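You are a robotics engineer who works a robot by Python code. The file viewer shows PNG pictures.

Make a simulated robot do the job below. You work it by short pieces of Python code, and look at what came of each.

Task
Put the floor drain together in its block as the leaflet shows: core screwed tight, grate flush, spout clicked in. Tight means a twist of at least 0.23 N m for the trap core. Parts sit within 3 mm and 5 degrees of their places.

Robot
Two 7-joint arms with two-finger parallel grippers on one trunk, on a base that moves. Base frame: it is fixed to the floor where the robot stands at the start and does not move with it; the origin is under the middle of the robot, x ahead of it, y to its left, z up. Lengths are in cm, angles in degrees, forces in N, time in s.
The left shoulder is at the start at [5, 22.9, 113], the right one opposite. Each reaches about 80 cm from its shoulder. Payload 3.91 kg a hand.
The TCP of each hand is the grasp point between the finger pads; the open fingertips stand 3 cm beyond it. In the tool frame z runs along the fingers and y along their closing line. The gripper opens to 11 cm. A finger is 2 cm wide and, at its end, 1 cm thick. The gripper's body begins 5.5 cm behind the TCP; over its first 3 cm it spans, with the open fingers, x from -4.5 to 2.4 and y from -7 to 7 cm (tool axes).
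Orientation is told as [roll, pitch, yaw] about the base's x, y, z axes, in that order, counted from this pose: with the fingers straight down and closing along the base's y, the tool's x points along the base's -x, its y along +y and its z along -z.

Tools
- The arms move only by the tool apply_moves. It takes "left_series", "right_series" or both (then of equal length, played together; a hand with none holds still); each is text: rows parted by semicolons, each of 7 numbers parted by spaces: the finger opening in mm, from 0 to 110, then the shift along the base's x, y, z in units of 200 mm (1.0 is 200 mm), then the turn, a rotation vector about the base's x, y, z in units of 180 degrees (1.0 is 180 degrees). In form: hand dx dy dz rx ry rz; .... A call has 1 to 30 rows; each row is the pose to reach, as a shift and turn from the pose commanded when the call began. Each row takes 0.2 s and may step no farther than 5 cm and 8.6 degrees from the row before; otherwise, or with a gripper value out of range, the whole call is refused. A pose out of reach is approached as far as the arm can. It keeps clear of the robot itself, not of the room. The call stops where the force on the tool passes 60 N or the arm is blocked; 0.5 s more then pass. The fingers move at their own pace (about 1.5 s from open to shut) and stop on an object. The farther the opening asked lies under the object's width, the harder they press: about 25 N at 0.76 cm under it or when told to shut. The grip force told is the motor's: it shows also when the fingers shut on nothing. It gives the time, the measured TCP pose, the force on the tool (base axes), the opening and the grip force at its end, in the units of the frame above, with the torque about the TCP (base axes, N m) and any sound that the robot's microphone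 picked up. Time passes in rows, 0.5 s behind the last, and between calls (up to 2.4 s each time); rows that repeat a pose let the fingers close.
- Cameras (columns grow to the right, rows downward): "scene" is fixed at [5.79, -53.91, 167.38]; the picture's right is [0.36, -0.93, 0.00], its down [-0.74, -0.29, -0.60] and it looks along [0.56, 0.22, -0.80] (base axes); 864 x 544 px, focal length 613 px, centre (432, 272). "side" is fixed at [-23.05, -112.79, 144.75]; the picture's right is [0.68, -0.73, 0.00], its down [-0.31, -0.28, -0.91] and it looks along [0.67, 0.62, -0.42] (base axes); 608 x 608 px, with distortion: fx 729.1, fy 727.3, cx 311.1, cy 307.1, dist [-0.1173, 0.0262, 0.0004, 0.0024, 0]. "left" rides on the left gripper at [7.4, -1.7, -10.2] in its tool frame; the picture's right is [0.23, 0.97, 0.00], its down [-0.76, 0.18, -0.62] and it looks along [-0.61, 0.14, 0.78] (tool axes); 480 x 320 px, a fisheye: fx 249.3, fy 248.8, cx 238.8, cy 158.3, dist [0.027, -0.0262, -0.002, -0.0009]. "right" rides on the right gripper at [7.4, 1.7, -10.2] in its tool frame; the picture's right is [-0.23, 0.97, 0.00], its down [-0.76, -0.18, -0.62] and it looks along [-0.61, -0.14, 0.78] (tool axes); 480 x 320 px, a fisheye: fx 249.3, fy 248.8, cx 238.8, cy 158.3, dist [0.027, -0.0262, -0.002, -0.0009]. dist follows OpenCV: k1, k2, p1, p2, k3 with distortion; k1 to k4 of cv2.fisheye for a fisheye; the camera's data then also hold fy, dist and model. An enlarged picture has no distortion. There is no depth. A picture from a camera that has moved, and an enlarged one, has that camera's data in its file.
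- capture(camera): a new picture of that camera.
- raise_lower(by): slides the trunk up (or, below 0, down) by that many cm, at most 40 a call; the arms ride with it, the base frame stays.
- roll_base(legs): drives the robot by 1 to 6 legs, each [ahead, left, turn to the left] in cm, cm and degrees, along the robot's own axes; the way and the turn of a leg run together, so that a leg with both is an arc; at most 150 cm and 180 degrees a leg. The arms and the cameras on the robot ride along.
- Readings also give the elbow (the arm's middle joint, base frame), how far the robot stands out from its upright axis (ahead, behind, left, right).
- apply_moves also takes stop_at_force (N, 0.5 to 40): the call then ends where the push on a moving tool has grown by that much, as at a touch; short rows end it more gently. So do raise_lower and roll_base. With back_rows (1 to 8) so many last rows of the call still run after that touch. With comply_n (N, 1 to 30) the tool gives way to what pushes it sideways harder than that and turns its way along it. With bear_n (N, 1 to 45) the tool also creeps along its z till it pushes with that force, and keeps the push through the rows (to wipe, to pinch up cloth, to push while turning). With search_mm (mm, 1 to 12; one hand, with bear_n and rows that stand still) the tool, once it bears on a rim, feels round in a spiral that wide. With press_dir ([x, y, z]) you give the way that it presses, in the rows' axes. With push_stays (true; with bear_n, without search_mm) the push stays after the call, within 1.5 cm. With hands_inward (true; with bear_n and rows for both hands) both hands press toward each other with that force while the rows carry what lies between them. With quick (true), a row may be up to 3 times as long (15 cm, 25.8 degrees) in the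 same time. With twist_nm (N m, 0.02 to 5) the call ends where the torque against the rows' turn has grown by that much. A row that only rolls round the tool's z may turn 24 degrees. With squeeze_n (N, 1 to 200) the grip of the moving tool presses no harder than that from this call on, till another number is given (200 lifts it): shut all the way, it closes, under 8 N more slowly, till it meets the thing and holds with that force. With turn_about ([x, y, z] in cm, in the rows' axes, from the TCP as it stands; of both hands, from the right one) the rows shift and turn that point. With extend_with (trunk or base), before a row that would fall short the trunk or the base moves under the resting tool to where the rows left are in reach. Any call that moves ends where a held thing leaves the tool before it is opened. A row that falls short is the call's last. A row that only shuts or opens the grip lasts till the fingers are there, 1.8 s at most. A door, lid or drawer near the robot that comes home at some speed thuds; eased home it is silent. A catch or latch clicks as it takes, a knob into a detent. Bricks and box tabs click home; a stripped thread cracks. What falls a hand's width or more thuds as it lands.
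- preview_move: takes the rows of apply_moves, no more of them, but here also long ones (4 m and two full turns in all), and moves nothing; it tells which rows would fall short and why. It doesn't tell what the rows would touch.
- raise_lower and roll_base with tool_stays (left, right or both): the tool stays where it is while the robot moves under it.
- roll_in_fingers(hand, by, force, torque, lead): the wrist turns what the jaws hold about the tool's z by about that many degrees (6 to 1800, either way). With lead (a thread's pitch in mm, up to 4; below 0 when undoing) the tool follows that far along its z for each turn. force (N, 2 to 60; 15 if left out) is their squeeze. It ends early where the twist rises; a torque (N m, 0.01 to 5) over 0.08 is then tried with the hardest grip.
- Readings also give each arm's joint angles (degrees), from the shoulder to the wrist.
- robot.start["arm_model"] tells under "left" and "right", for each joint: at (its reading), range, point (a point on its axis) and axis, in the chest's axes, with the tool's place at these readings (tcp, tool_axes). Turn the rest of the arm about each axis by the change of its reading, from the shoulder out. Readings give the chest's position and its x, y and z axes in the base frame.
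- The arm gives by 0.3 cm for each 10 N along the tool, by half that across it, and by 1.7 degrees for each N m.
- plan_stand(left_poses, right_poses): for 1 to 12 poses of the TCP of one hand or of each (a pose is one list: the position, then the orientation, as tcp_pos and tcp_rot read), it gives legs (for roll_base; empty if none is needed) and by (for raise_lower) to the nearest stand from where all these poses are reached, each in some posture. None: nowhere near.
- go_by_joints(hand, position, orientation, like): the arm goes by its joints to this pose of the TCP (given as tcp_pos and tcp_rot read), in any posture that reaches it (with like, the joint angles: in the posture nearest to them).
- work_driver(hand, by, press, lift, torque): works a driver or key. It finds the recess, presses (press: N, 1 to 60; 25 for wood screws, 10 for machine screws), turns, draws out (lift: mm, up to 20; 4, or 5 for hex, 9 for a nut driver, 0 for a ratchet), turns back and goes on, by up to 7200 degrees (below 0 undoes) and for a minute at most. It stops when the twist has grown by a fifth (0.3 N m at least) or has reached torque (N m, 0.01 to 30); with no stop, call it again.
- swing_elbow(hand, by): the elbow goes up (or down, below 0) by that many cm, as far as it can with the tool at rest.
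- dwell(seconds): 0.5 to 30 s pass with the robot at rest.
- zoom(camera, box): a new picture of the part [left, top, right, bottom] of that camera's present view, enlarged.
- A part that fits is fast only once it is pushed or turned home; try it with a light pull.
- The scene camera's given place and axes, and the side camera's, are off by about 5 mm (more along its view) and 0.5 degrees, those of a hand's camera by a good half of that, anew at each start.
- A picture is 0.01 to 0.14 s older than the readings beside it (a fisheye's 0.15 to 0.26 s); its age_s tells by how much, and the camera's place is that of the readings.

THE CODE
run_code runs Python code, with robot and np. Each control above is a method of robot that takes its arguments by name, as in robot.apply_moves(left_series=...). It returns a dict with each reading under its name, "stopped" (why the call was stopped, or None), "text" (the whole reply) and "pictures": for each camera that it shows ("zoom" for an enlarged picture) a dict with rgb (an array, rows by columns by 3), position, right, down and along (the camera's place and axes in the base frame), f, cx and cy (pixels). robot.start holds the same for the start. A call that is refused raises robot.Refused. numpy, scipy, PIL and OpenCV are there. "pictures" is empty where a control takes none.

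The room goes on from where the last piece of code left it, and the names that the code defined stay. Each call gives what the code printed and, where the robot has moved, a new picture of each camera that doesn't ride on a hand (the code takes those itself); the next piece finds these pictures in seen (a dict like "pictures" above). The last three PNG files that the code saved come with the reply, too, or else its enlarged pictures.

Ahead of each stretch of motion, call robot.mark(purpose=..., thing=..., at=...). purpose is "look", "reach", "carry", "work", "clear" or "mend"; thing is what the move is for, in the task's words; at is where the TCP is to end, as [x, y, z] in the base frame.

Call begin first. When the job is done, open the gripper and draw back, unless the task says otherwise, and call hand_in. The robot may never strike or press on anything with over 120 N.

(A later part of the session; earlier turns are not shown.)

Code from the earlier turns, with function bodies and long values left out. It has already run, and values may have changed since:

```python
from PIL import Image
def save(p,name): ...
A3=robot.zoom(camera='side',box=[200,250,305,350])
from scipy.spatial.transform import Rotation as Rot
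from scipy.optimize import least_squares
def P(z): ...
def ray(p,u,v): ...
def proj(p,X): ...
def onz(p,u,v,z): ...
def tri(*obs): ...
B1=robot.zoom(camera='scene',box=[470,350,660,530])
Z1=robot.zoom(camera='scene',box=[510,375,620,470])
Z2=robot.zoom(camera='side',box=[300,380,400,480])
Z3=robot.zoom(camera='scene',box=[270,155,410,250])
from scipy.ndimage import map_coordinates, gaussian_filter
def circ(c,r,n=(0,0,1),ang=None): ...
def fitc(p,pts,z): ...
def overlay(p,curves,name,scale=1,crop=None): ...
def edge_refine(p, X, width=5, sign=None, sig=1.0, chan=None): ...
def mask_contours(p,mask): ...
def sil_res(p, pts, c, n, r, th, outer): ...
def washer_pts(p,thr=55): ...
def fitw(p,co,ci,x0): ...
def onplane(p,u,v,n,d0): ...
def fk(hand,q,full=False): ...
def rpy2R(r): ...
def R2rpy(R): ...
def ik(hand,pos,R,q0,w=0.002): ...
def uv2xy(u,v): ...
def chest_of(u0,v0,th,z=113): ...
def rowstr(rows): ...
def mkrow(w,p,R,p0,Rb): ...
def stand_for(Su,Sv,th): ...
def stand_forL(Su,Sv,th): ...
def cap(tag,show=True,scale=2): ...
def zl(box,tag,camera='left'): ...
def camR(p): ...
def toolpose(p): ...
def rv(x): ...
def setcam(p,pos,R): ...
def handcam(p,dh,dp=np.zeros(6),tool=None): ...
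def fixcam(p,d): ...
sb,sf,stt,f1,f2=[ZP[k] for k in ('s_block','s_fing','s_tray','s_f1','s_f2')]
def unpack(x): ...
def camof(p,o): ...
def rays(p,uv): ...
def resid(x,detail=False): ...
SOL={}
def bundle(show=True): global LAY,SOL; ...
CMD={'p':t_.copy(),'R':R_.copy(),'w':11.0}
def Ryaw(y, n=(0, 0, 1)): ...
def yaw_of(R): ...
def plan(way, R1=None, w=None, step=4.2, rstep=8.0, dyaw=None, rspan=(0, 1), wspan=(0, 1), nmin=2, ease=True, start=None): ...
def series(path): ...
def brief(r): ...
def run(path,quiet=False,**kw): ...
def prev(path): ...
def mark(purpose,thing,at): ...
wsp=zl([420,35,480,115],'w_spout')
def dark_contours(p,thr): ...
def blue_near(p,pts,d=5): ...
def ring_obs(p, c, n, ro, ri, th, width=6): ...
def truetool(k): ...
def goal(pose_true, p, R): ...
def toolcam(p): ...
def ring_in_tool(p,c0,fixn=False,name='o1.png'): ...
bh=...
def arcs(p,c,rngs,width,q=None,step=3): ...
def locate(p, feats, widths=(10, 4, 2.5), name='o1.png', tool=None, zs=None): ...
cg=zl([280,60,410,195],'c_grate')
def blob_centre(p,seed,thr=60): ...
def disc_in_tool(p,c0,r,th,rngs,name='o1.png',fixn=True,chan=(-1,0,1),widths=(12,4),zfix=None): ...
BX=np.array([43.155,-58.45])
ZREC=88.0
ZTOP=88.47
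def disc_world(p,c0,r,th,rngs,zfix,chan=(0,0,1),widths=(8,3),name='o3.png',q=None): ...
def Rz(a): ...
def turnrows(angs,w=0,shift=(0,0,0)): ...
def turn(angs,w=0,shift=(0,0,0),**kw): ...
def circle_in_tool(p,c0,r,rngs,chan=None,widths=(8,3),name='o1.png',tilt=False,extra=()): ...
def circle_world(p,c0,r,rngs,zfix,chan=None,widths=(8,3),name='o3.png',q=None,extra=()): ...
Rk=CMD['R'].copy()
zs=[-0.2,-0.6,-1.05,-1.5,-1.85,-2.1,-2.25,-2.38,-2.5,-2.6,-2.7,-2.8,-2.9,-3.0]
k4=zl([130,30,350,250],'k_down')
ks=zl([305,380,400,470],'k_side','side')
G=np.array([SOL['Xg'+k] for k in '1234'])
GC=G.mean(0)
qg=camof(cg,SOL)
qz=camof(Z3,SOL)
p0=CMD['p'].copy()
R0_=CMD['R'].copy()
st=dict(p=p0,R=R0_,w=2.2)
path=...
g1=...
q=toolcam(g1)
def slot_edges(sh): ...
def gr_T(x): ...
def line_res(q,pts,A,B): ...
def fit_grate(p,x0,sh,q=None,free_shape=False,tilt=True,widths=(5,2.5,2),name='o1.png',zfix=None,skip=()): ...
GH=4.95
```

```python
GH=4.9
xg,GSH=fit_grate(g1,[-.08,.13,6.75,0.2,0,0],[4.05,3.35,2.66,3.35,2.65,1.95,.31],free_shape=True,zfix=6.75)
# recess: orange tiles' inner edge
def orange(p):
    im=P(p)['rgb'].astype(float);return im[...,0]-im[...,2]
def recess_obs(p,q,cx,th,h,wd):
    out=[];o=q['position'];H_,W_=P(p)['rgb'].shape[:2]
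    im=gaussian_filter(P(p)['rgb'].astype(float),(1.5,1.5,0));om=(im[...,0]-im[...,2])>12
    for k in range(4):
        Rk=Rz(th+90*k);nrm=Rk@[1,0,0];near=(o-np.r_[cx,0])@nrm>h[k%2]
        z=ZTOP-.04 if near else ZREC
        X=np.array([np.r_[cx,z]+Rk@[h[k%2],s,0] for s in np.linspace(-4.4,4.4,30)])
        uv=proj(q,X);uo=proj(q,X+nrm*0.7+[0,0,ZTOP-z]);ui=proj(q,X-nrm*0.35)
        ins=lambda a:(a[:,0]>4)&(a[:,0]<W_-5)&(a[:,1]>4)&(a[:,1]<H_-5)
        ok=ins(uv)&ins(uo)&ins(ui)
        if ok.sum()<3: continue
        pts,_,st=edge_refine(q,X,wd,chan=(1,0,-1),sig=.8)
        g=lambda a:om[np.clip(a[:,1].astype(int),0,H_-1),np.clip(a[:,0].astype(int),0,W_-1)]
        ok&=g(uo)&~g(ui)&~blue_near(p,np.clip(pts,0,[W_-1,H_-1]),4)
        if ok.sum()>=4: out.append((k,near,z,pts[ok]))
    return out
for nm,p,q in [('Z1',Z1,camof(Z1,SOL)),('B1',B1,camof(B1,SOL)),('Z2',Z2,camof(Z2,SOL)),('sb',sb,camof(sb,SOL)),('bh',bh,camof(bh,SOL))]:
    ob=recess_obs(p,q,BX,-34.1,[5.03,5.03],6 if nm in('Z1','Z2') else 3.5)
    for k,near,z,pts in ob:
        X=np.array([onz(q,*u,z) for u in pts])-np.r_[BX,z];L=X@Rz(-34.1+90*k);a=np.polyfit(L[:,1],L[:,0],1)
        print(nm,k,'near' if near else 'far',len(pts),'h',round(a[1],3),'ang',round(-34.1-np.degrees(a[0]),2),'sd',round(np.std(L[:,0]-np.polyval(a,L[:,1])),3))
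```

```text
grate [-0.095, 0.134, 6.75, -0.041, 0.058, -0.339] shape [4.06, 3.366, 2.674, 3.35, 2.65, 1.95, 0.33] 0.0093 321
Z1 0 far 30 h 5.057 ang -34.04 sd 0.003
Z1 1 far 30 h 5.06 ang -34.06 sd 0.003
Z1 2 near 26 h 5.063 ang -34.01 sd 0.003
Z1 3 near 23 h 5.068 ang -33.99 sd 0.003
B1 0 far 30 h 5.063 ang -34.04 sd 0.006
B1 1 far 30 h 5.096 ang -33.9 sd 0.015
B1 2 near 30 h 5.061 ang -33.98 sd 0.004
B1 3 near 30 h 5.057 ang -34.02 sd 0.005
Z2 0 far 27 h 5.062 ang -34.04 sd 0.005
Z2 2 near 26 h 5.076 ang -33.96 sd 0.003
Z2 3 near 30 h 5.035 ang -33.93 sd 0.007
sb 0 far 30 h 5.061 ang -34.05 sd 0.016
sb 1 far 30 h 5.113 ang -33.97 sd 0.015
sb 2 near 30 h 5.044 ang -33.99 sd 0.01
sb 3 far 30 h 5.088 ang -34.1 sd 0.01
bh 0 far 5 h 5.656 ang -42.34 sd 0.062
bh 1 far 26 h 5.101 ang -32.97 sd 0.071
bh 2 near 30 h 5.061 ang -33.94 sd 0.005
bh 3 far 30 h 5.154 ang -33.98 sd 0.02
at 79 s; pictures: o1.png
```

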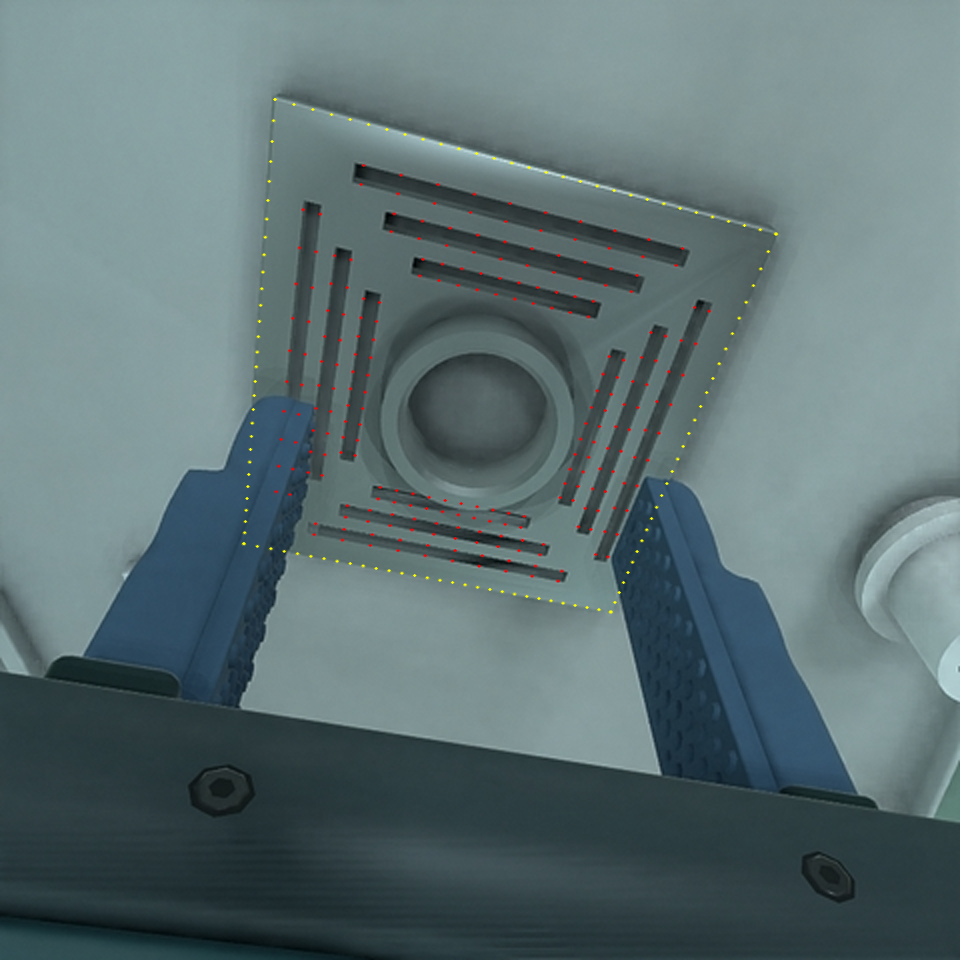

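```python
t,Rt=toolpose(g1)
gp,gR=goal((t,Rt),t+Rt@np.array([-.095,.134,6.75])+[0,0,3.15],Ryaw(50.0))
path=plan([gp],gR,w=5.2,step=1.7,rspan=(0,.6))
path+=[(5.0,gp,gR),(3.2,gp,gR)]
r=run(path)
g2=zl([110,20,370,280],'g_grip')
xg,_=fit_grate(g2,[0,0,3.15,0,0,0],GSH,widths=(6,3,2))
```

```text
{'t': 80.8, 'stopped': None, 'tcp_pos': [73.42, -12.51, 84.02], 'tcp_rot': [0.0, -0.3, 50.0], 'wrist_force': [0.4, 0.3, 0.2], 'ft_torque': [0.01, -0.05, 0.01], 'gripper_width': 4.18, 'finger_force': 23.6, 'joint angles': [82.8, 93.9, -101.0, 96.7, -92.0, 72.1, -71.6], 'elbow': [56.75, 10.55, 112.64]}
  > left_mean force: [-0.2, -0.18, 0.18]
  > left joints allow a turn about the tool's z of: [100.0, -240.0]
  cmd [ 73.57 -12.41  83.9 ] meas-cmd [-0.15 -0.1   0.12] [-0.12  0.03 -0.27]
grate [-0.048, -0.006, 3.088, -0.101, -0.104, 0.392] shape [4.06, 3.366, 2.674, 3.35, 2.65, 1.95, 0.33] 0.0079 223
at 81 s; pictures: scene, side, o1.png
```

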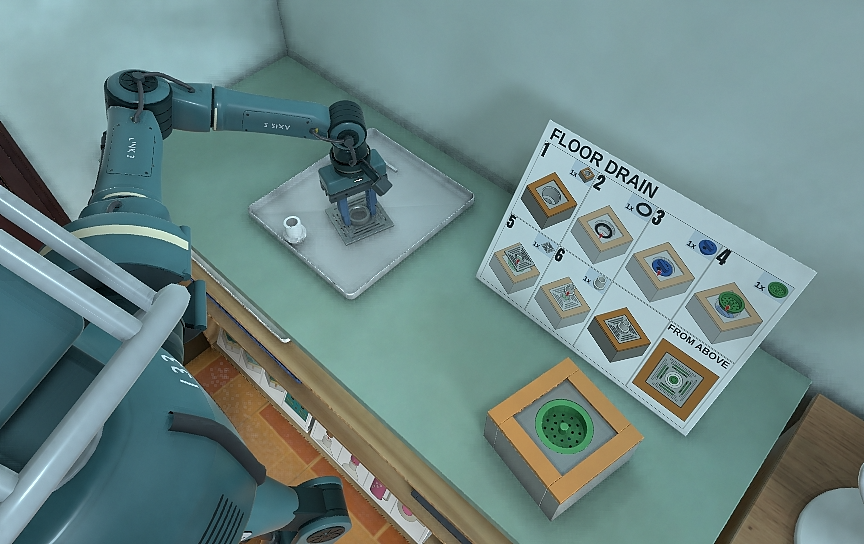

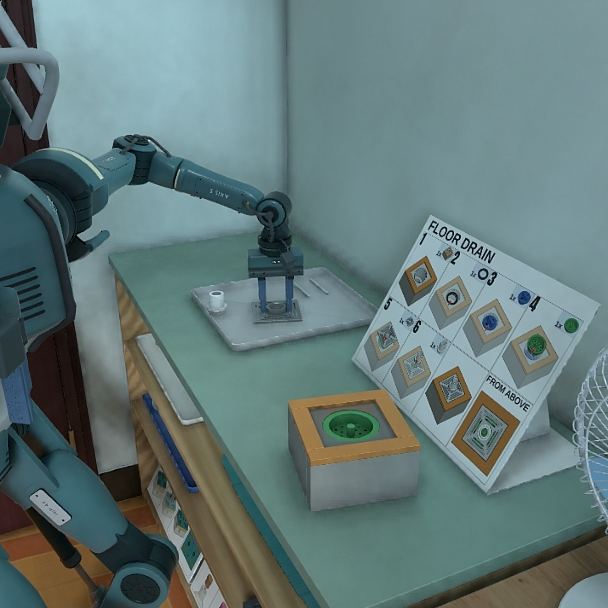

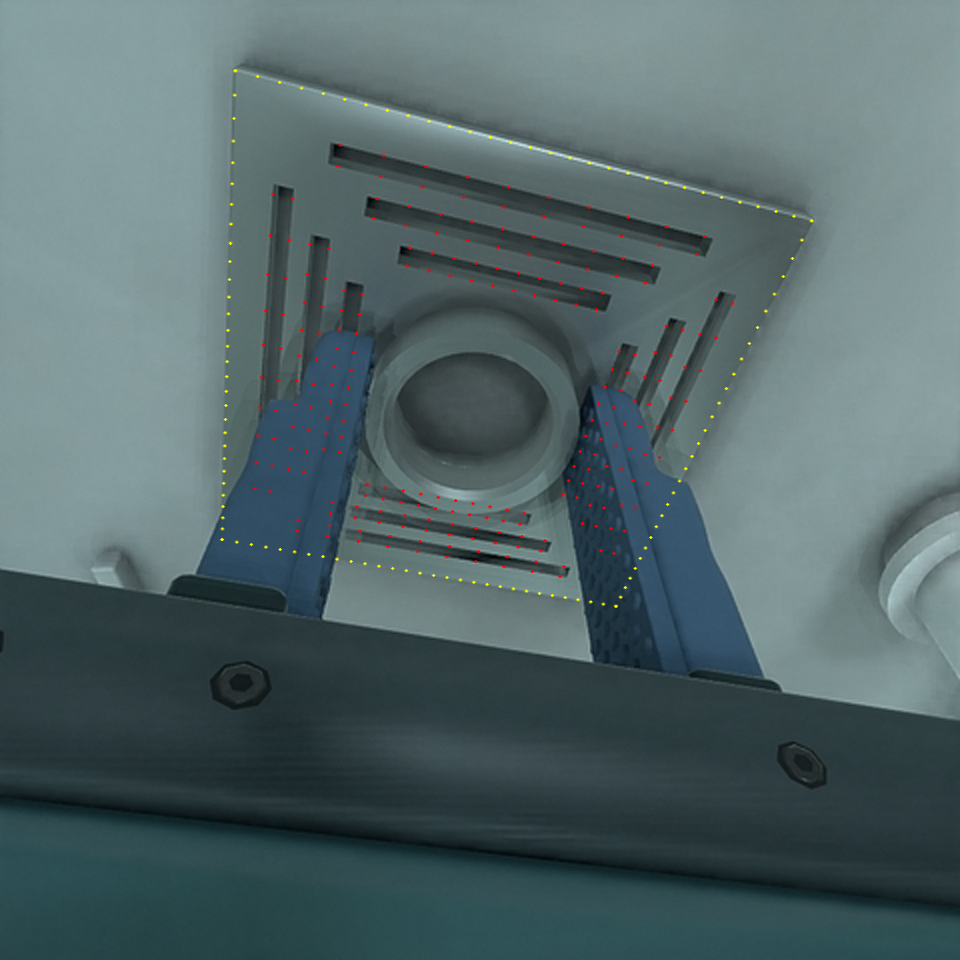

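```python
p0=CMD['p'].copy()
path=plan([p0+[0,0,2.5],p0+[-3,-4.5,7.5],(59,-33,95),(46,-54,95),np.r_[BX,93.0]],Ryaw(-34.0),rspan=(0.05,0.92),step=4.2)
if prev(path):
    mark('carry','grate',np.r_[BX,91.55])
    run(path)
    g3=zl([100,0,380,280],'g_over')
    xg,_=fit_grate(g3,xg,GSH,widths=(4,2.5,2))
    gs=zl([290,365,415,490],'g_side','side');save(gs,'o2.png')
    gsc=zl([490,360,650,490],'g_scene','scene');save(gsc,'o3.png')
```

```text
18 rows: every row is in reach
{'t': 85.0, 'stopped': None, 'tcp_pos': [43.07, -58.63, 93.12], 'tcp_rot': [0.2, 0.1, -34.3], 'wrist_force': [-0.6, -0.5, -2.0], 'ft_torque': [0.01, -0.01, 0.01], 'gripper_width': 4.18, 'finger_force': 23.5, 'joint angles': [88.7, 11.7, -89.5, 68.4, -91.2, 90.0, -102.3], 'elbow': [52.24, -30.07, 112.11]}
  > left joints allow a turn about the tool's z of: [70.0, -270.0]
  cmd [ 43.16 -58.45  93.  ] meas-cmd [-0.09 -0.18  0.12] [ 0.22 -0.03 -0.3 ]
grate [-0.047, -0.007, 3.094, -0.017, -0.008, 0.382] shape [4.06, 3.366, 2.674, 3.35, 2.65, 1.95, 0.33] 0.0092 243
at 85 s; pictures: scene, side, o1.png, o2.png, o3.png
```

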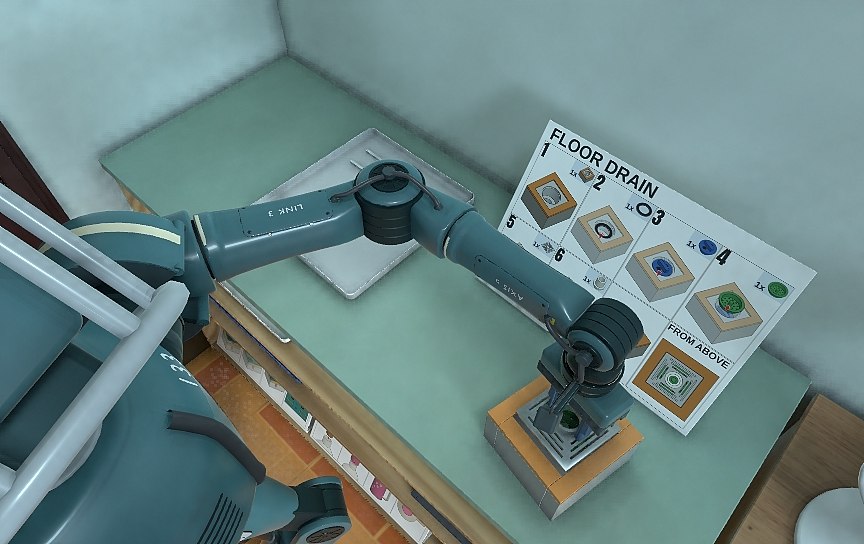

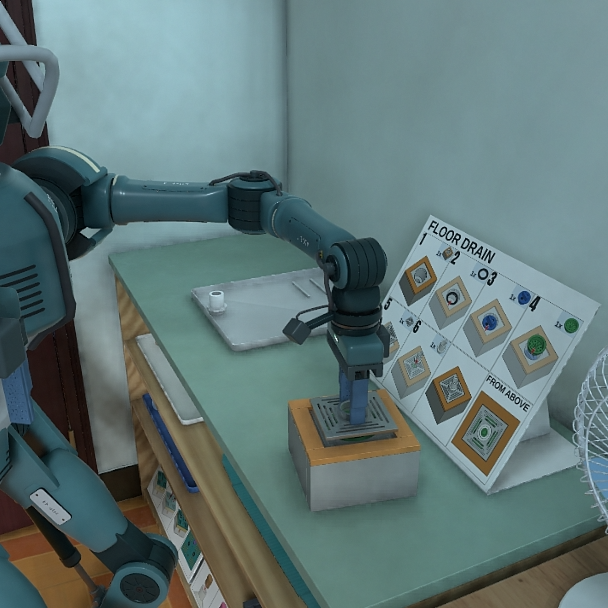

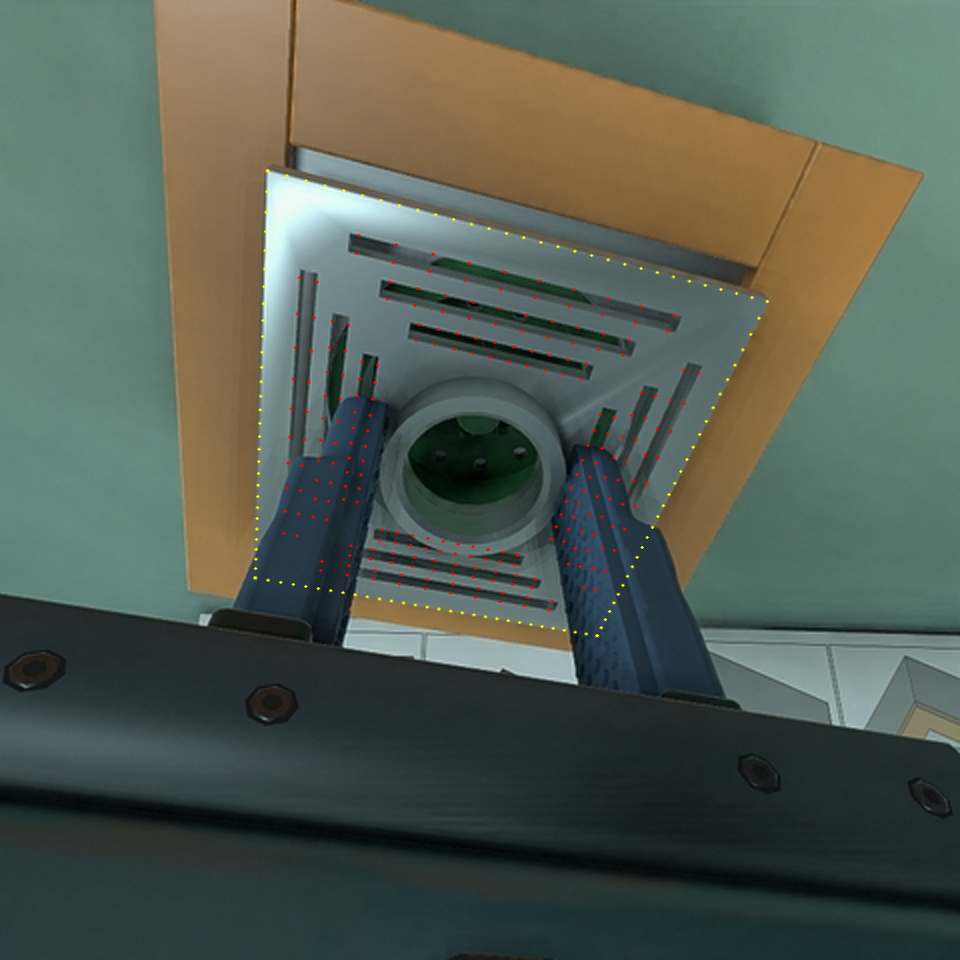

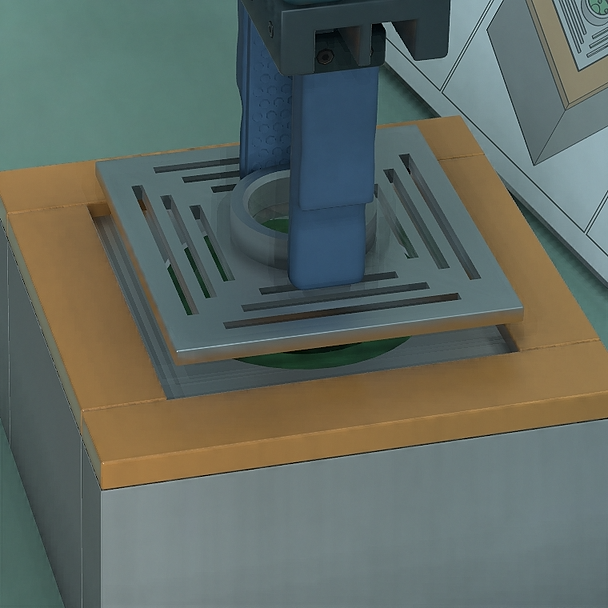

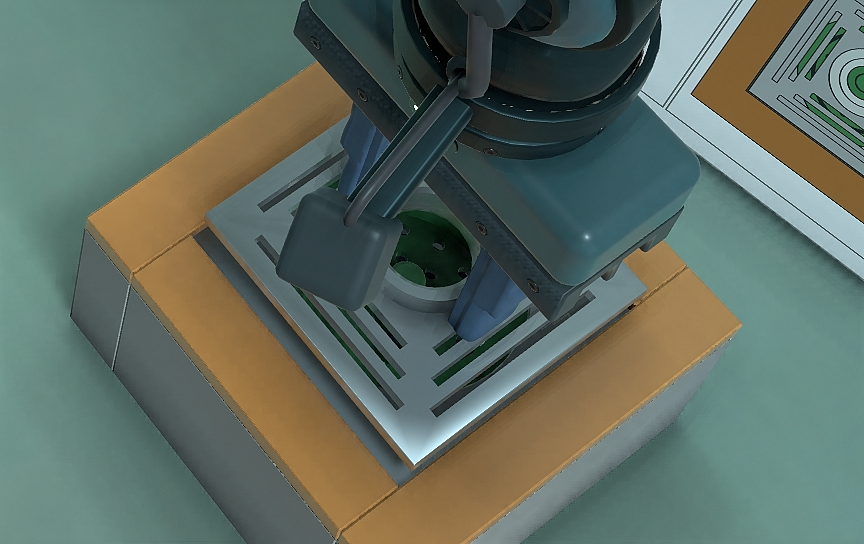

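```python
qs,qc=camof(gs,SOL),camof(gsc,SOL)
obs=[(qs,(96,161),(-1,1)),(qs,(412.5,126),(1,1)),(qs,(523,308),(1,-1)),(qs,(177,352),(-1,-1)),(qc,(206,217),(-1,1)),(qc,(412,464),(-1,-1)),(qc,(647,288),(1,-1))]
def f(y):
    R=Rz(y[3]);return np.concatenate([proj(q,y[:3]+R@[a*y[4],b*y[4],0])[0]-uv for q,uv,(a,b) in obs])
s=least_squares(f,[*BX,90,-34,4.9]);print(s.x,s.x[:2]-BX,s.fun)
for p,q in ((gs,qs),(gsc,qc)):
    xx,_=fit_grate(p,[*s.x[:3],s.x[3],0,0],GSH,q=q,tilt=False,zfix=s.x[2],widths=(4,2.5),name='o2.png' if p is gs else 'o3.png');print(xx[:2]-BX)
# hand camera: the block's outer top edges and the near recess edge
def block_lines(h_out):
    L=[]
    for k in range(4):
        Rk=Rz(-34+90*k);L.append((np.r_[BX,ZTOP-.05]+Rk@[h_out,-6.5,0],np.r_[BX,ZTOP-.05]+Rk@[h_out,6.5,0]))
    return L
for nm,p,q in [('bh',bh,camof(bh,SOL)),('sb',sb,camof(sb,SOL)),('g3',g3,handcam(g3,SOL['hand']))]:
    for k,(A,B) in enumerate(block_lines(7.46)):
        X=np.linspace(A,B,40);pts,_,st=edge_refine(q,X,6,chan=(1,-1,0),sig=.8);uv=proj(q,X)
        ok=(uv>8).all(1)&(uv<472).all(1)&(st>4)
        if ok.sum()<5: continue
        L=(np.array([onz(q,*u,A[2]) for u in pts[ok]])-np.r_[BX,A[2]])@Rz(-34+90*k);a=least_squares(lambda a:L[:,0]-a[1]-a[0]*L[:,1],[0,7.46],loss='cauchy',f_scale=.02).x
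        print(nm,k,ok.sum(),round(a[1],3),round(-34-np.degrees(a[0]),2))
t,Rt=toolpose(g3);print(t,R2rpy(Rt),t+Rt@xg[:3]-np.r_[BX,0])
```

```text
[ 43.2  -58.62  89.98 -34.13   4.94] [ 0.04 -0.17] [ 0.13  2.77  1.8  -0.57 -1.31 -1.82 -0.52 -0.12 -0.67 -1.4   1.27  1.32 -0.58 -0.11]
grate [43.233, -58.602, 89.976, -34.391, 0.0, -0.0] shape [4.06, 3.366, 2.674, 3.35, 2.65, 1.95, 0.33] 0.0144 265
[ 0.08 -0.15]
grate [43.209, -58.641, 89.976, -34.235, 0.0, -0.0] shape [4.06, 3.366, 2.674, 3.35, 2.65, 1.95, 0.33] 0.008 187
[ 0.05 -0.19]
bh 0 22 7.48 -34.08
bh 1 38 7.468 -34.04
bh 2 29 7.476 -34.02
bh 3 39 7.477 -33.97
sb 0 40 7.5 -34.15
sb 1 36 7.464 -34.08
sb 2 40 7.463 -34.17
sb 3 40 7.479 -33.97
g3 0 30 7.436 -33.95
g3 1 33 7.423 -34.1
g3 2 29 7.418 -34.04
g3 3 39 7.44 -33.97
[ 43.14 -58.65  93.11] [  0.2    0.12 -34.22] [ 0.02 -0.22 90.01]
at 85 s; pictures: o2.png, o3.png
```

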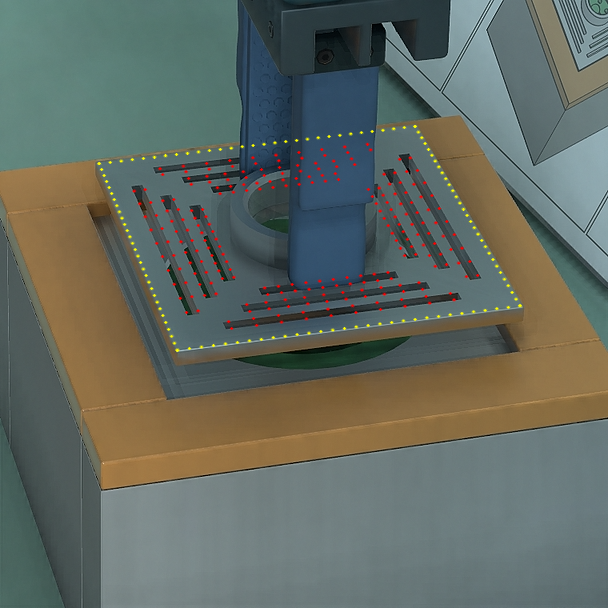

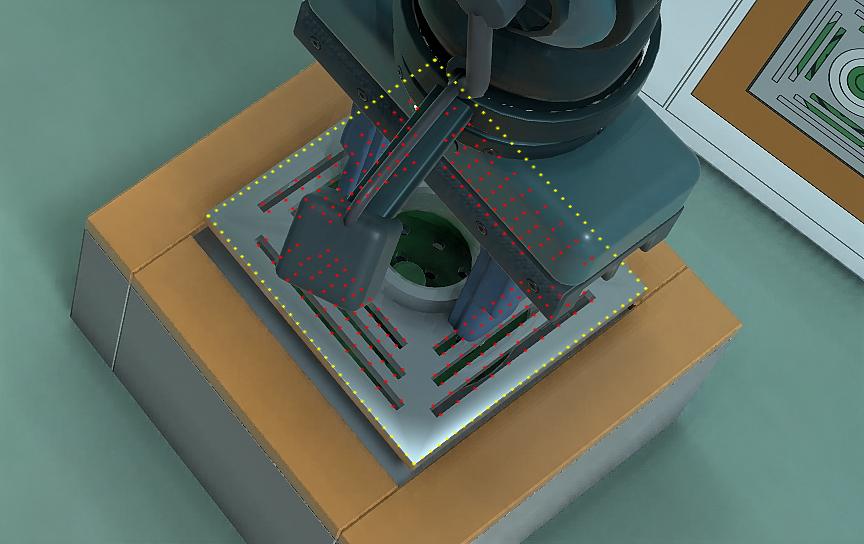

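```python
p0=CMD['p'].copy()+[-0.05,0.19,0];Rk=Rz(0.2)@CMD['R']
zs=[-0.15,-0.4,-0.65,-0.85,-1.0,-1.15,-1.3,-1.42,-1.52,-1.62,-1.72,-1.82,-1.92]
r=run([(CMD['w'],p0+[0,0,z],Rk) for z in zs],stop_at_force=5);CMD['R']=Rk
g4=zl([100,0,380,280],'g_down');Image.fromarray(g4['rgb']).resize((960,960),Image.LANCZOS).save('o1.png')
gs=zl([290,365,415,490],'g_side','side');save(gs,'o2.png')
gsc=zl([490,360,650,490],'g_scene','scene');save(gsc,'o3.png')
```

```text
{'t': 87.6, 'stopped': "stopped in row 11 (left hand): the force on the tool changed by as much as was asked; the commanded pose now lies on the row's line, as far along as the tool got", 'tcp_pos': [43.01, -58.37, 91.85], 'tcp_rot': [0.2, 0.1, -34.3], 'wrist_force': [0.1, 0.3, -2.2], 'ft_torque': [-0.05, 0.02, 0.01], 'gripper_width': 4.18, 'finger_force': 23.6, 'joint angles': [87.6, 12.2, -90.1, 69.2, -91.9, 88.8, -101.8], 'elbow': [52.08, -29.94, 111.71]}
  > left joints allow a turn about the tool's z of: [70.0, -270.0]
  > stopped in row 11 (left hand): the force on the tool changed by as much as was asked; the commanded pose now lies on the row's line, as far along as the tool got
  cmd [ 43.01 -58.37  91.85] meas-cmd [0. 0. 0.] [0. 0. 0.]
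at 88 s; pictures: scene, side, o1.png, o2.png, o3.png
```

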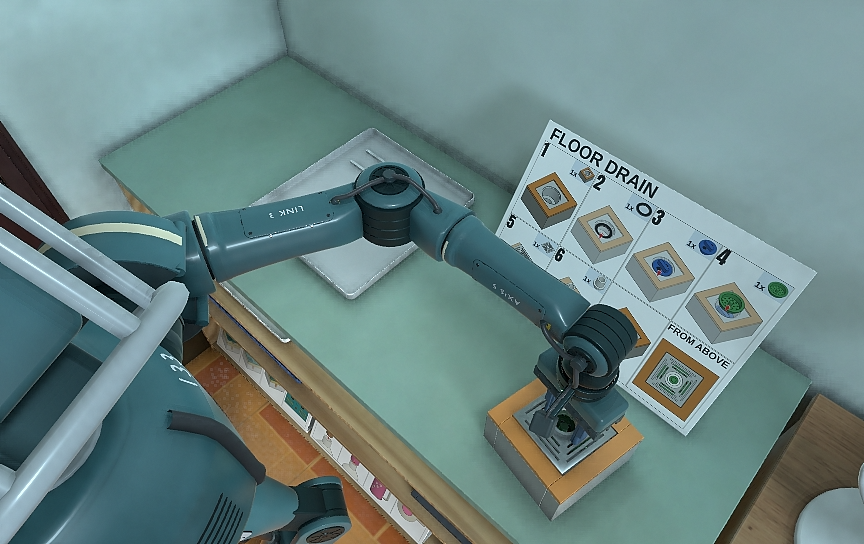

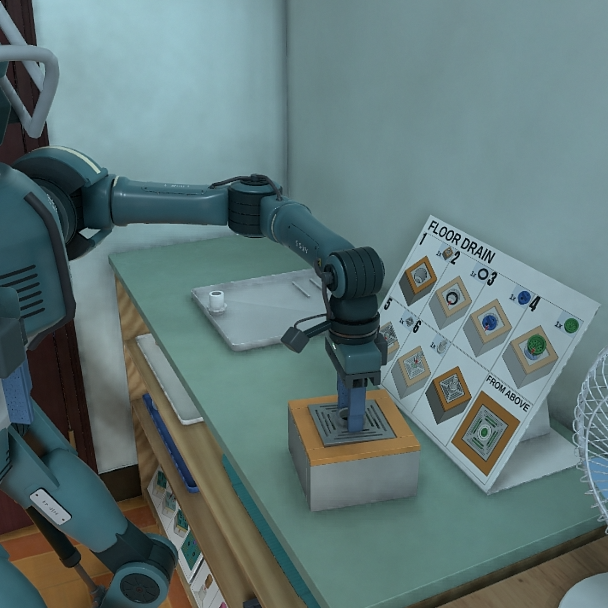

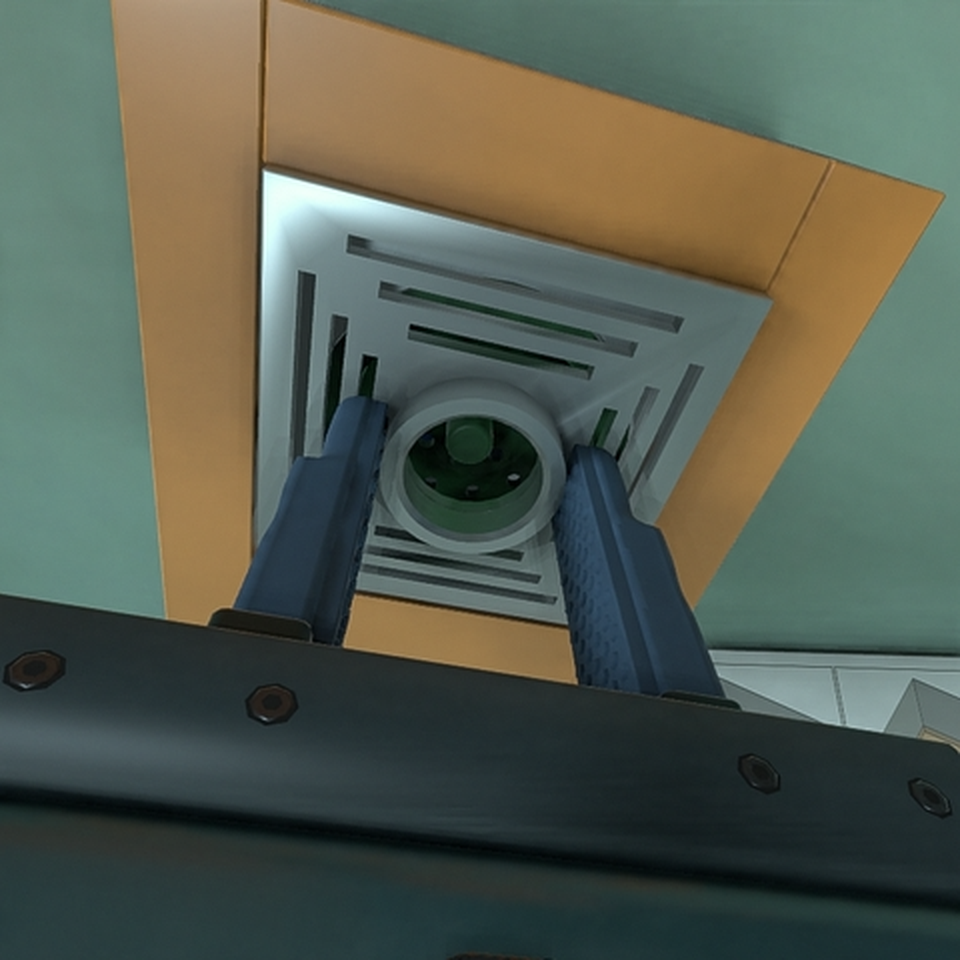

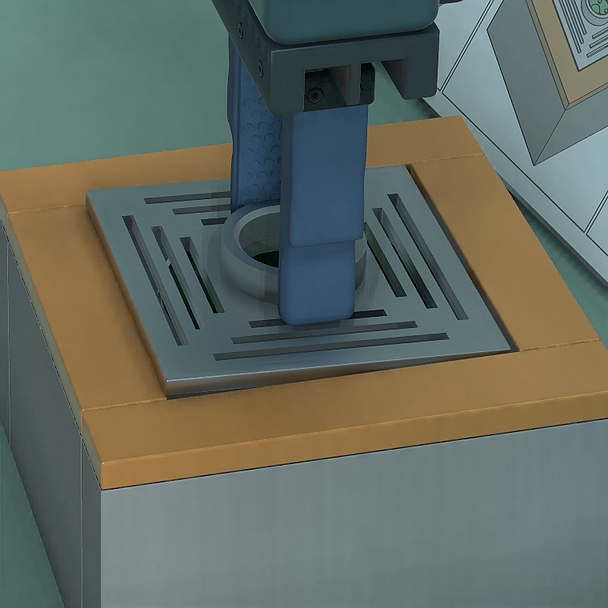

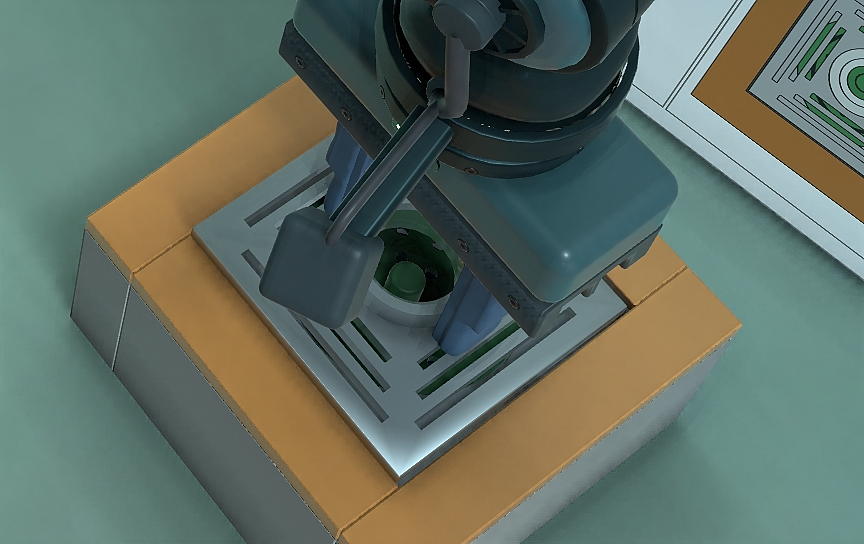

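```python
qs,qc=camof(gs,SOL),camof(gsc,SOL)
obs=[(qs,(86,191),(-1,1)),(qs,(403,165),(1,1)),(qs,(511,349),(1,-1)),(qs,(166,381),(-1,-1)),(qc,(192,231),(-1,1)),(qc,(398,476),(-1,-1)),(qc,(628,307),(1,-1))]
def f(y):
    R=Rz(y[3])@Rot.from_euler('xy',y[4:6],degrees=True).as_matrix();return np.concatenate([proj(q,y[:3]+R@[a*4.94,b*4.94,0])[0]-uv for q,uv,(a,b) in obs])
s=least_squares(f,[*BX,88.7,-34,0,0]);print(s.x,'block axes',Rz(34)[:2,:2]@(s.x[:2]-BX),s.fun)
for p,q in ((gs,qs),(gsc,qc)):
    xx,_=fit_grate(p,s.x,GSH,q=q,zfix=s.x[2],widths=(4,2.5),name='o2.png' if p is gs else 'o3.png');print(Rz(34)[:2,:2]@(xx[:2]-BX))
xg2,_=fit_grate(g4,[0,0,3.09,0,0,-2.7],GSH,widths=(4,2.5,2))
q=handcam(g4,SOL['hand'])
for k,(A,B) in enumerate(block_lines(7.46)):
    X=np.linspace(A,B,40);pts,_,st=edge_refine(q,X,7,chan=(1,-1,0),sig=.8);uv=proj(q,X)
    ok=(uv>8).all(1)&(uv<472).all(1)&(st>4)
    if ok.sum()<5: continue
    L=(np.array([onz(q,*u,A[2]) for u in pts[ok]])-np.r_[BX,A[2]])@Rz(-34+90*k);a=least_squares(lambda a:L[:,0]-a[1]-a[0]*L[:,1],[0,7.46],loss='cauchy',f_scale=.02).x
    print(k,ok.sum(),round(a[1],3),round(-34-np.degrees(a[0]),2))
t,Rt=toolpose(g4);print(t,R2rpy(Rt),Rz(34)@(t+Rt@xg2[:3]-np.r_[BX,0]))
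```

```text
[ 43.07 -58.37  88.74 -34.05  -0.02   2.61] block axes [-0.12  0.02] [ 0.97  0.54 -0.21  0.34 -2.16 -0.82  0.54  0.01  1.54 -1.32  0.96  1.43 -1.45 -0.38]
grate [43.142, -58.305, 88.739, -33.86, 0.537, 1.877] shape [4.06, 3.366, 2.674, 3.35, 2.65, 1.95, 0.33] 0.0069 259
[-0.09  0.11]
grate [43.123, -58.352, 88.739, -34.099, 1.958, 2.48] shape [4.06, 3.366, 2.674, 3.35, 2.65, 1.95, 0.33] 0.008 173
[-0.08  0.06]
grate [-0.018, -0.004, 3.098, -0.196, -0.019, 2.905] shape [4.06, 3.366, 2.674, 3.35, 2.65, 1.95, 0.33] 0.0089 234
0 24 7.328 -34.37
1 31 7.43 -34.19
2 32 7.508 -34.09
3 40 7.504 -34.07
[ 43.   -58.35  91.9 ] [  0.12   0.15 -34.25] [-0.17 -0.   88.8 ]
at 88 s; pictures: o2.png, o3.png, o1.png
```

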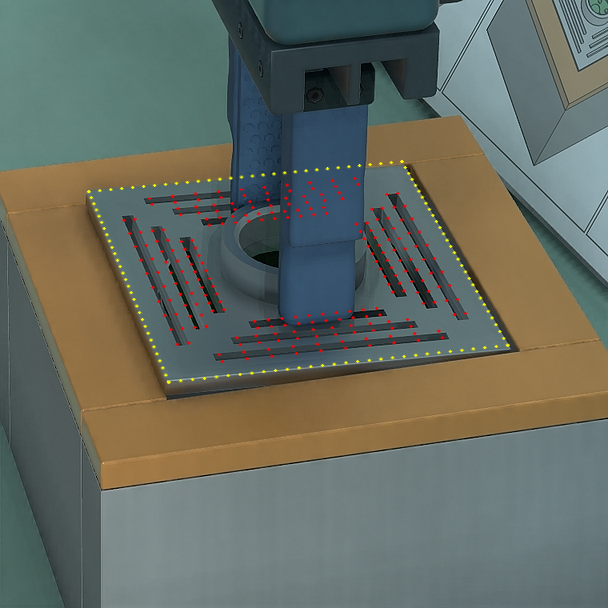

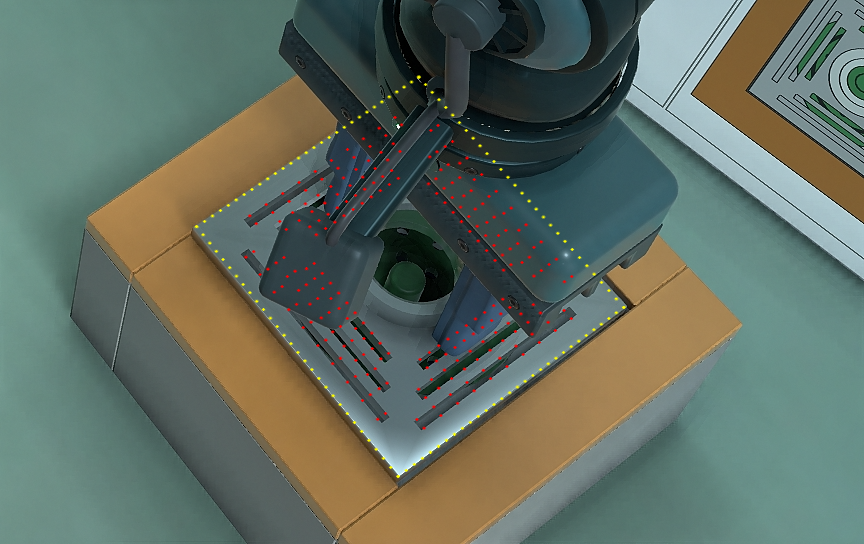

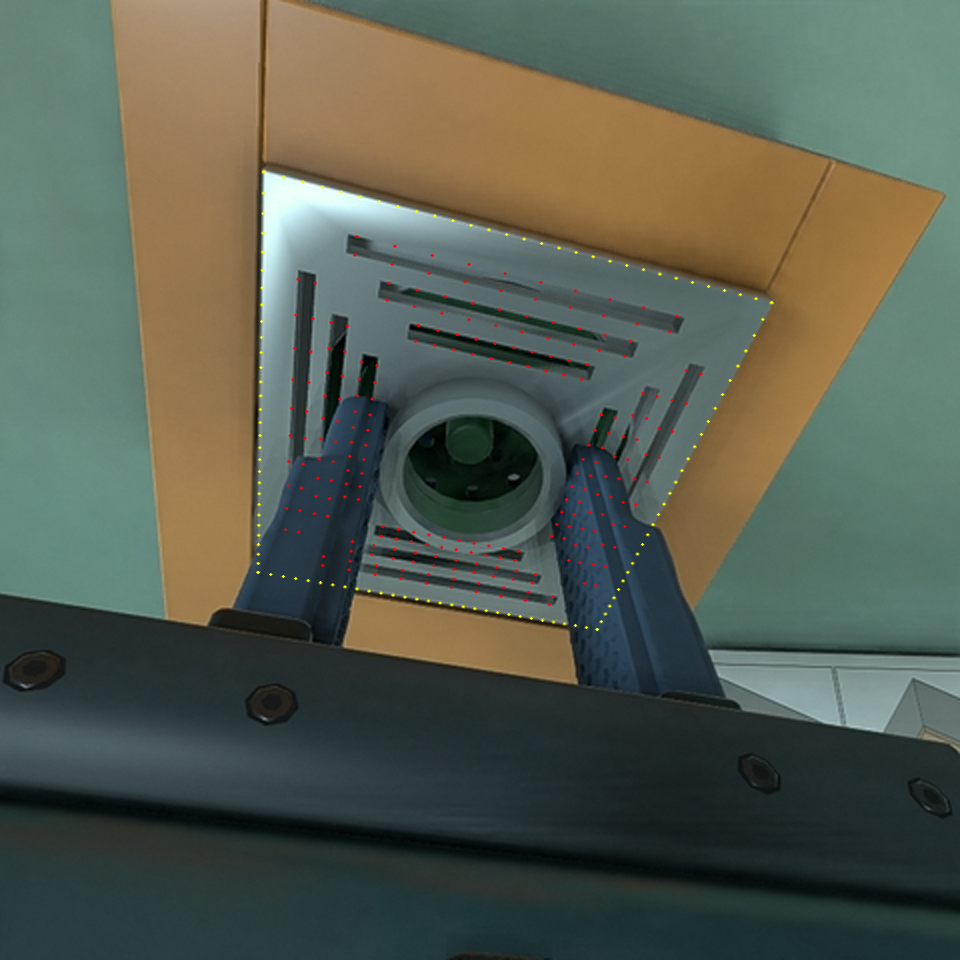

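```python
p0=CMD['p'].copy();dl=Rz(-34)@np.array([0.16,-0.03,0]);Rk=Rz(0.1)@CMD['R']
mark('mend','grate',np.r_[BX,91.55])
path=[(CMD['w'],p0+dl*.6,Rk),(CMD['w'],p0+dl,Rk)]+[(CMD['w'],p0+dl+[0,0,z],Rk) for z in (-.08,-.16,-.24,-.32,-.40,-.48,-.56,-.64)]
r=run(path,stop_at_force=11);CMD['R']=Rk
g4=zl([100,0,380,280],'g_down');Image.fromarray(g4['rgb']).resize((960,960),Image.LANCZOS).save('o1.png')
gs=zl([290,365,415,490],'g_side','side');save(gs,'o2.png')
gsc=zl([490,360,650,490],'g_scene','scene');save(gsc,'o3.png')
```

```text
{'t': 89.8, 'stopped': None, 'tcp_pos': [43.09, -58.49, 91.57], 'tcp_rot': [0.1, 0.2, -33.8], 'wrist_force': [0.2, 0.5, 5.2], 'ft_torque': [0.07, 0.01, -0.06], 'gripper_width': 4.18, 'finger_force': 23.8, 'joint angles': [87.3, 12.0, -90.2, 68.6, -92.1, 88.5, -101.8], 'elbow': [52.54, -29.83, 111.74]}
  > left joints allow a turn about the tool's z of: [70.0, -270.0]
  cmd [ 43.13 -58.48  91.21] meas-cmd [-0.04 -0.01  0.36] [ 0.19  0.11 -0.1 ]
at 90 s; pictures: scene, side, o1.png, o2.png, o3.png
```

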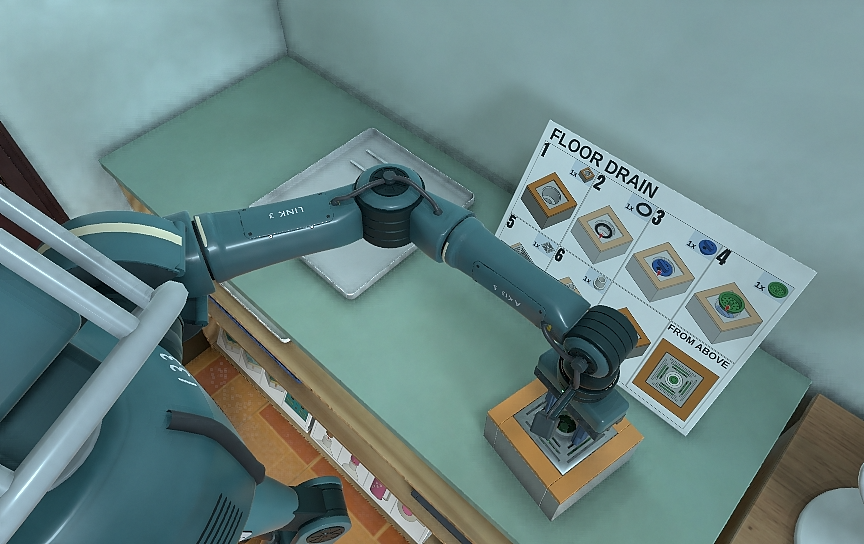

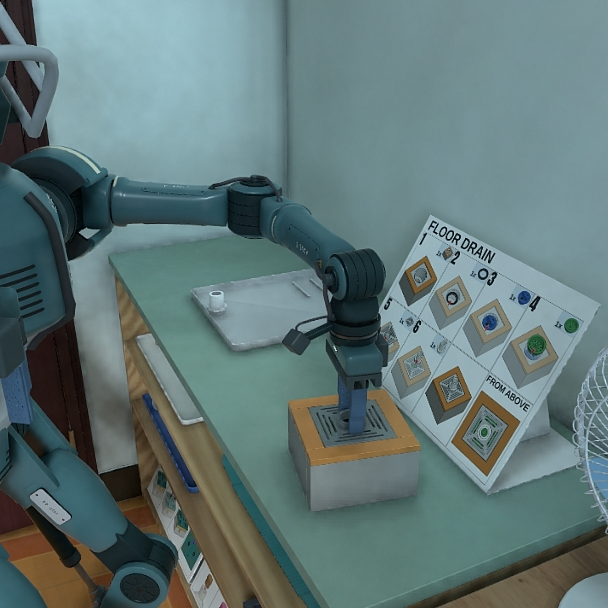

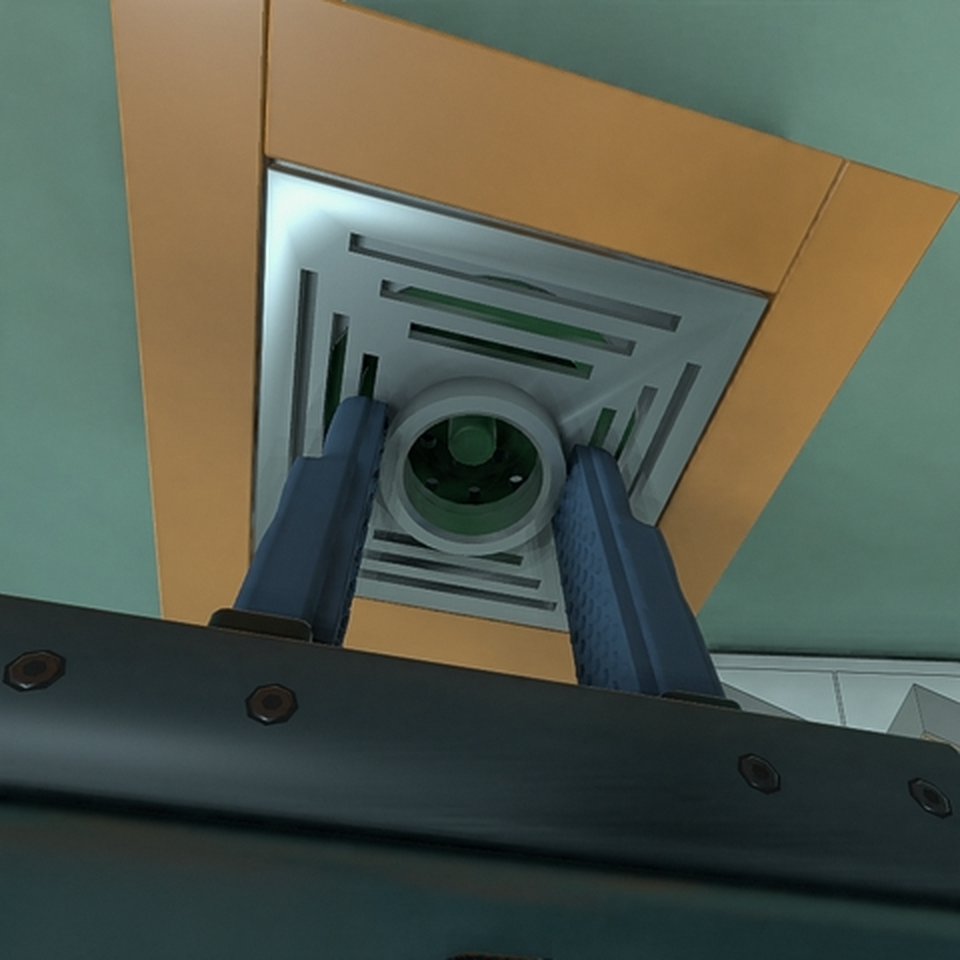

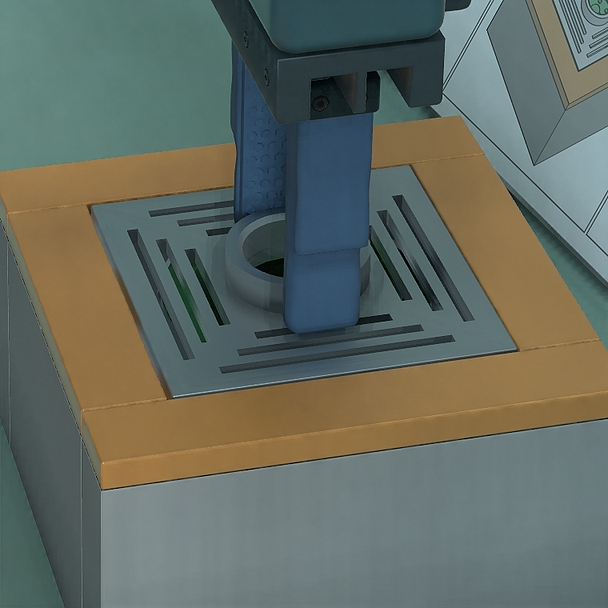

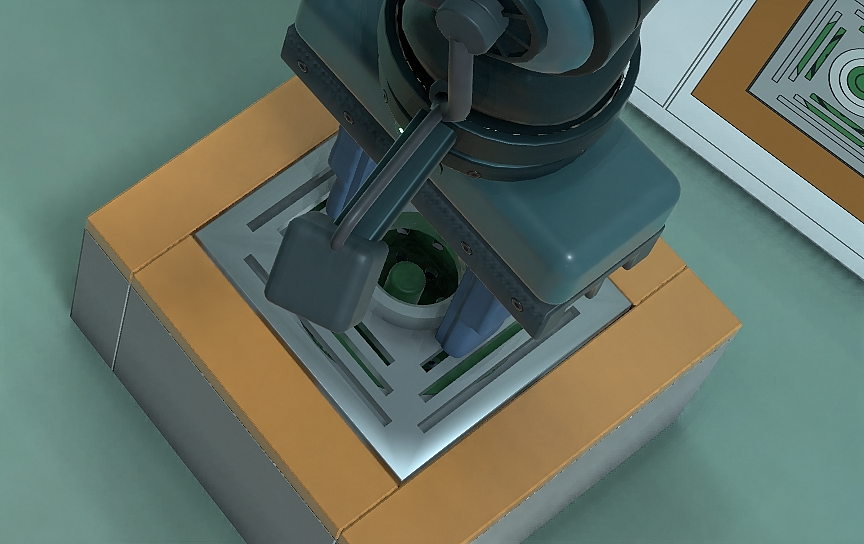

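```python
qz,qa,qw=camof(Z3,SOL),camof(A3,SOL),camof(wsp,SOL)
SP=SOL['Xsp'][:2];print(SOL['Xsp'])
def axis_z(q,u,v,r,side):
    # height at which the ray meets the cylinder of radius r round the spout's axis
    o,d=ray(q,u,v);a=d[:2]@d[:2];b=2*d[:2]@(o[:2]-SP);c=(o[:2]-SP)@(o[:2]-SP)-r*r
    t=(-b-side*np.sqrt(max(b*b-4*a*c,0)))/(2*a);return (o+d*t)[2]
print('tube',fitc(qz,[(108,388),(160,350),(203,383),(152,423)],84.75),fitc(qw,[(293,343),(461,255),(410,235),(335,353),(380,252)],84.75))
dist=np.linalg.norm(qa['position']-np.r_[SP,82]);print('flange d',(157-42)/qa['f']*dist,'stub d',(146-59)/qa['f']*dist,'tube d',(139-55)/qa['f']*dist)
print('flange top/bottom',axis_z(qa,100,361,2.08,1),axis_z(qa,100,372,2.08,1),'stub bottom',axis_z(qa,102,397,1.55,1),'tube top',axis_z(qa,96,281,1.5,1))
spz=zl([195,275,245,325],'sp_side','side');save(spz,'o1.png')
overlay(camof(spz,SOL),[circ([*SP,84.75],1.5),circ([*SP,82.15],2.08),circ([*SP,81.75],2.08),circ([*SP,80.35],1.55)],'o2.png')
overlay(qw,[circ([*SP,84.75],1.5),circ([*SP,82.15],2.08),circ([*SP,81.75],2.08),circ([*SP,80.35],1.55)],'o3.png',scale=2)
```

```text
[65.01 -3.63 84.75]
tube (array([64.97, -3.6 , 84.75]), np.float64(3.02), 0.025) (array([64.99, -3.73, 84.75]), np.float64(3.1), 0.056)
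flange d 4.207190921324987 stub d 3.1828313926545553 tube d 3.0730785860112944
flange top/bottom 81.9675093027243 81.53387122935607 stub bottom 80.29272389930104 tube top 84.84495825129063
at 90 s; pictures: o1.png, o2.png, o3.png
```

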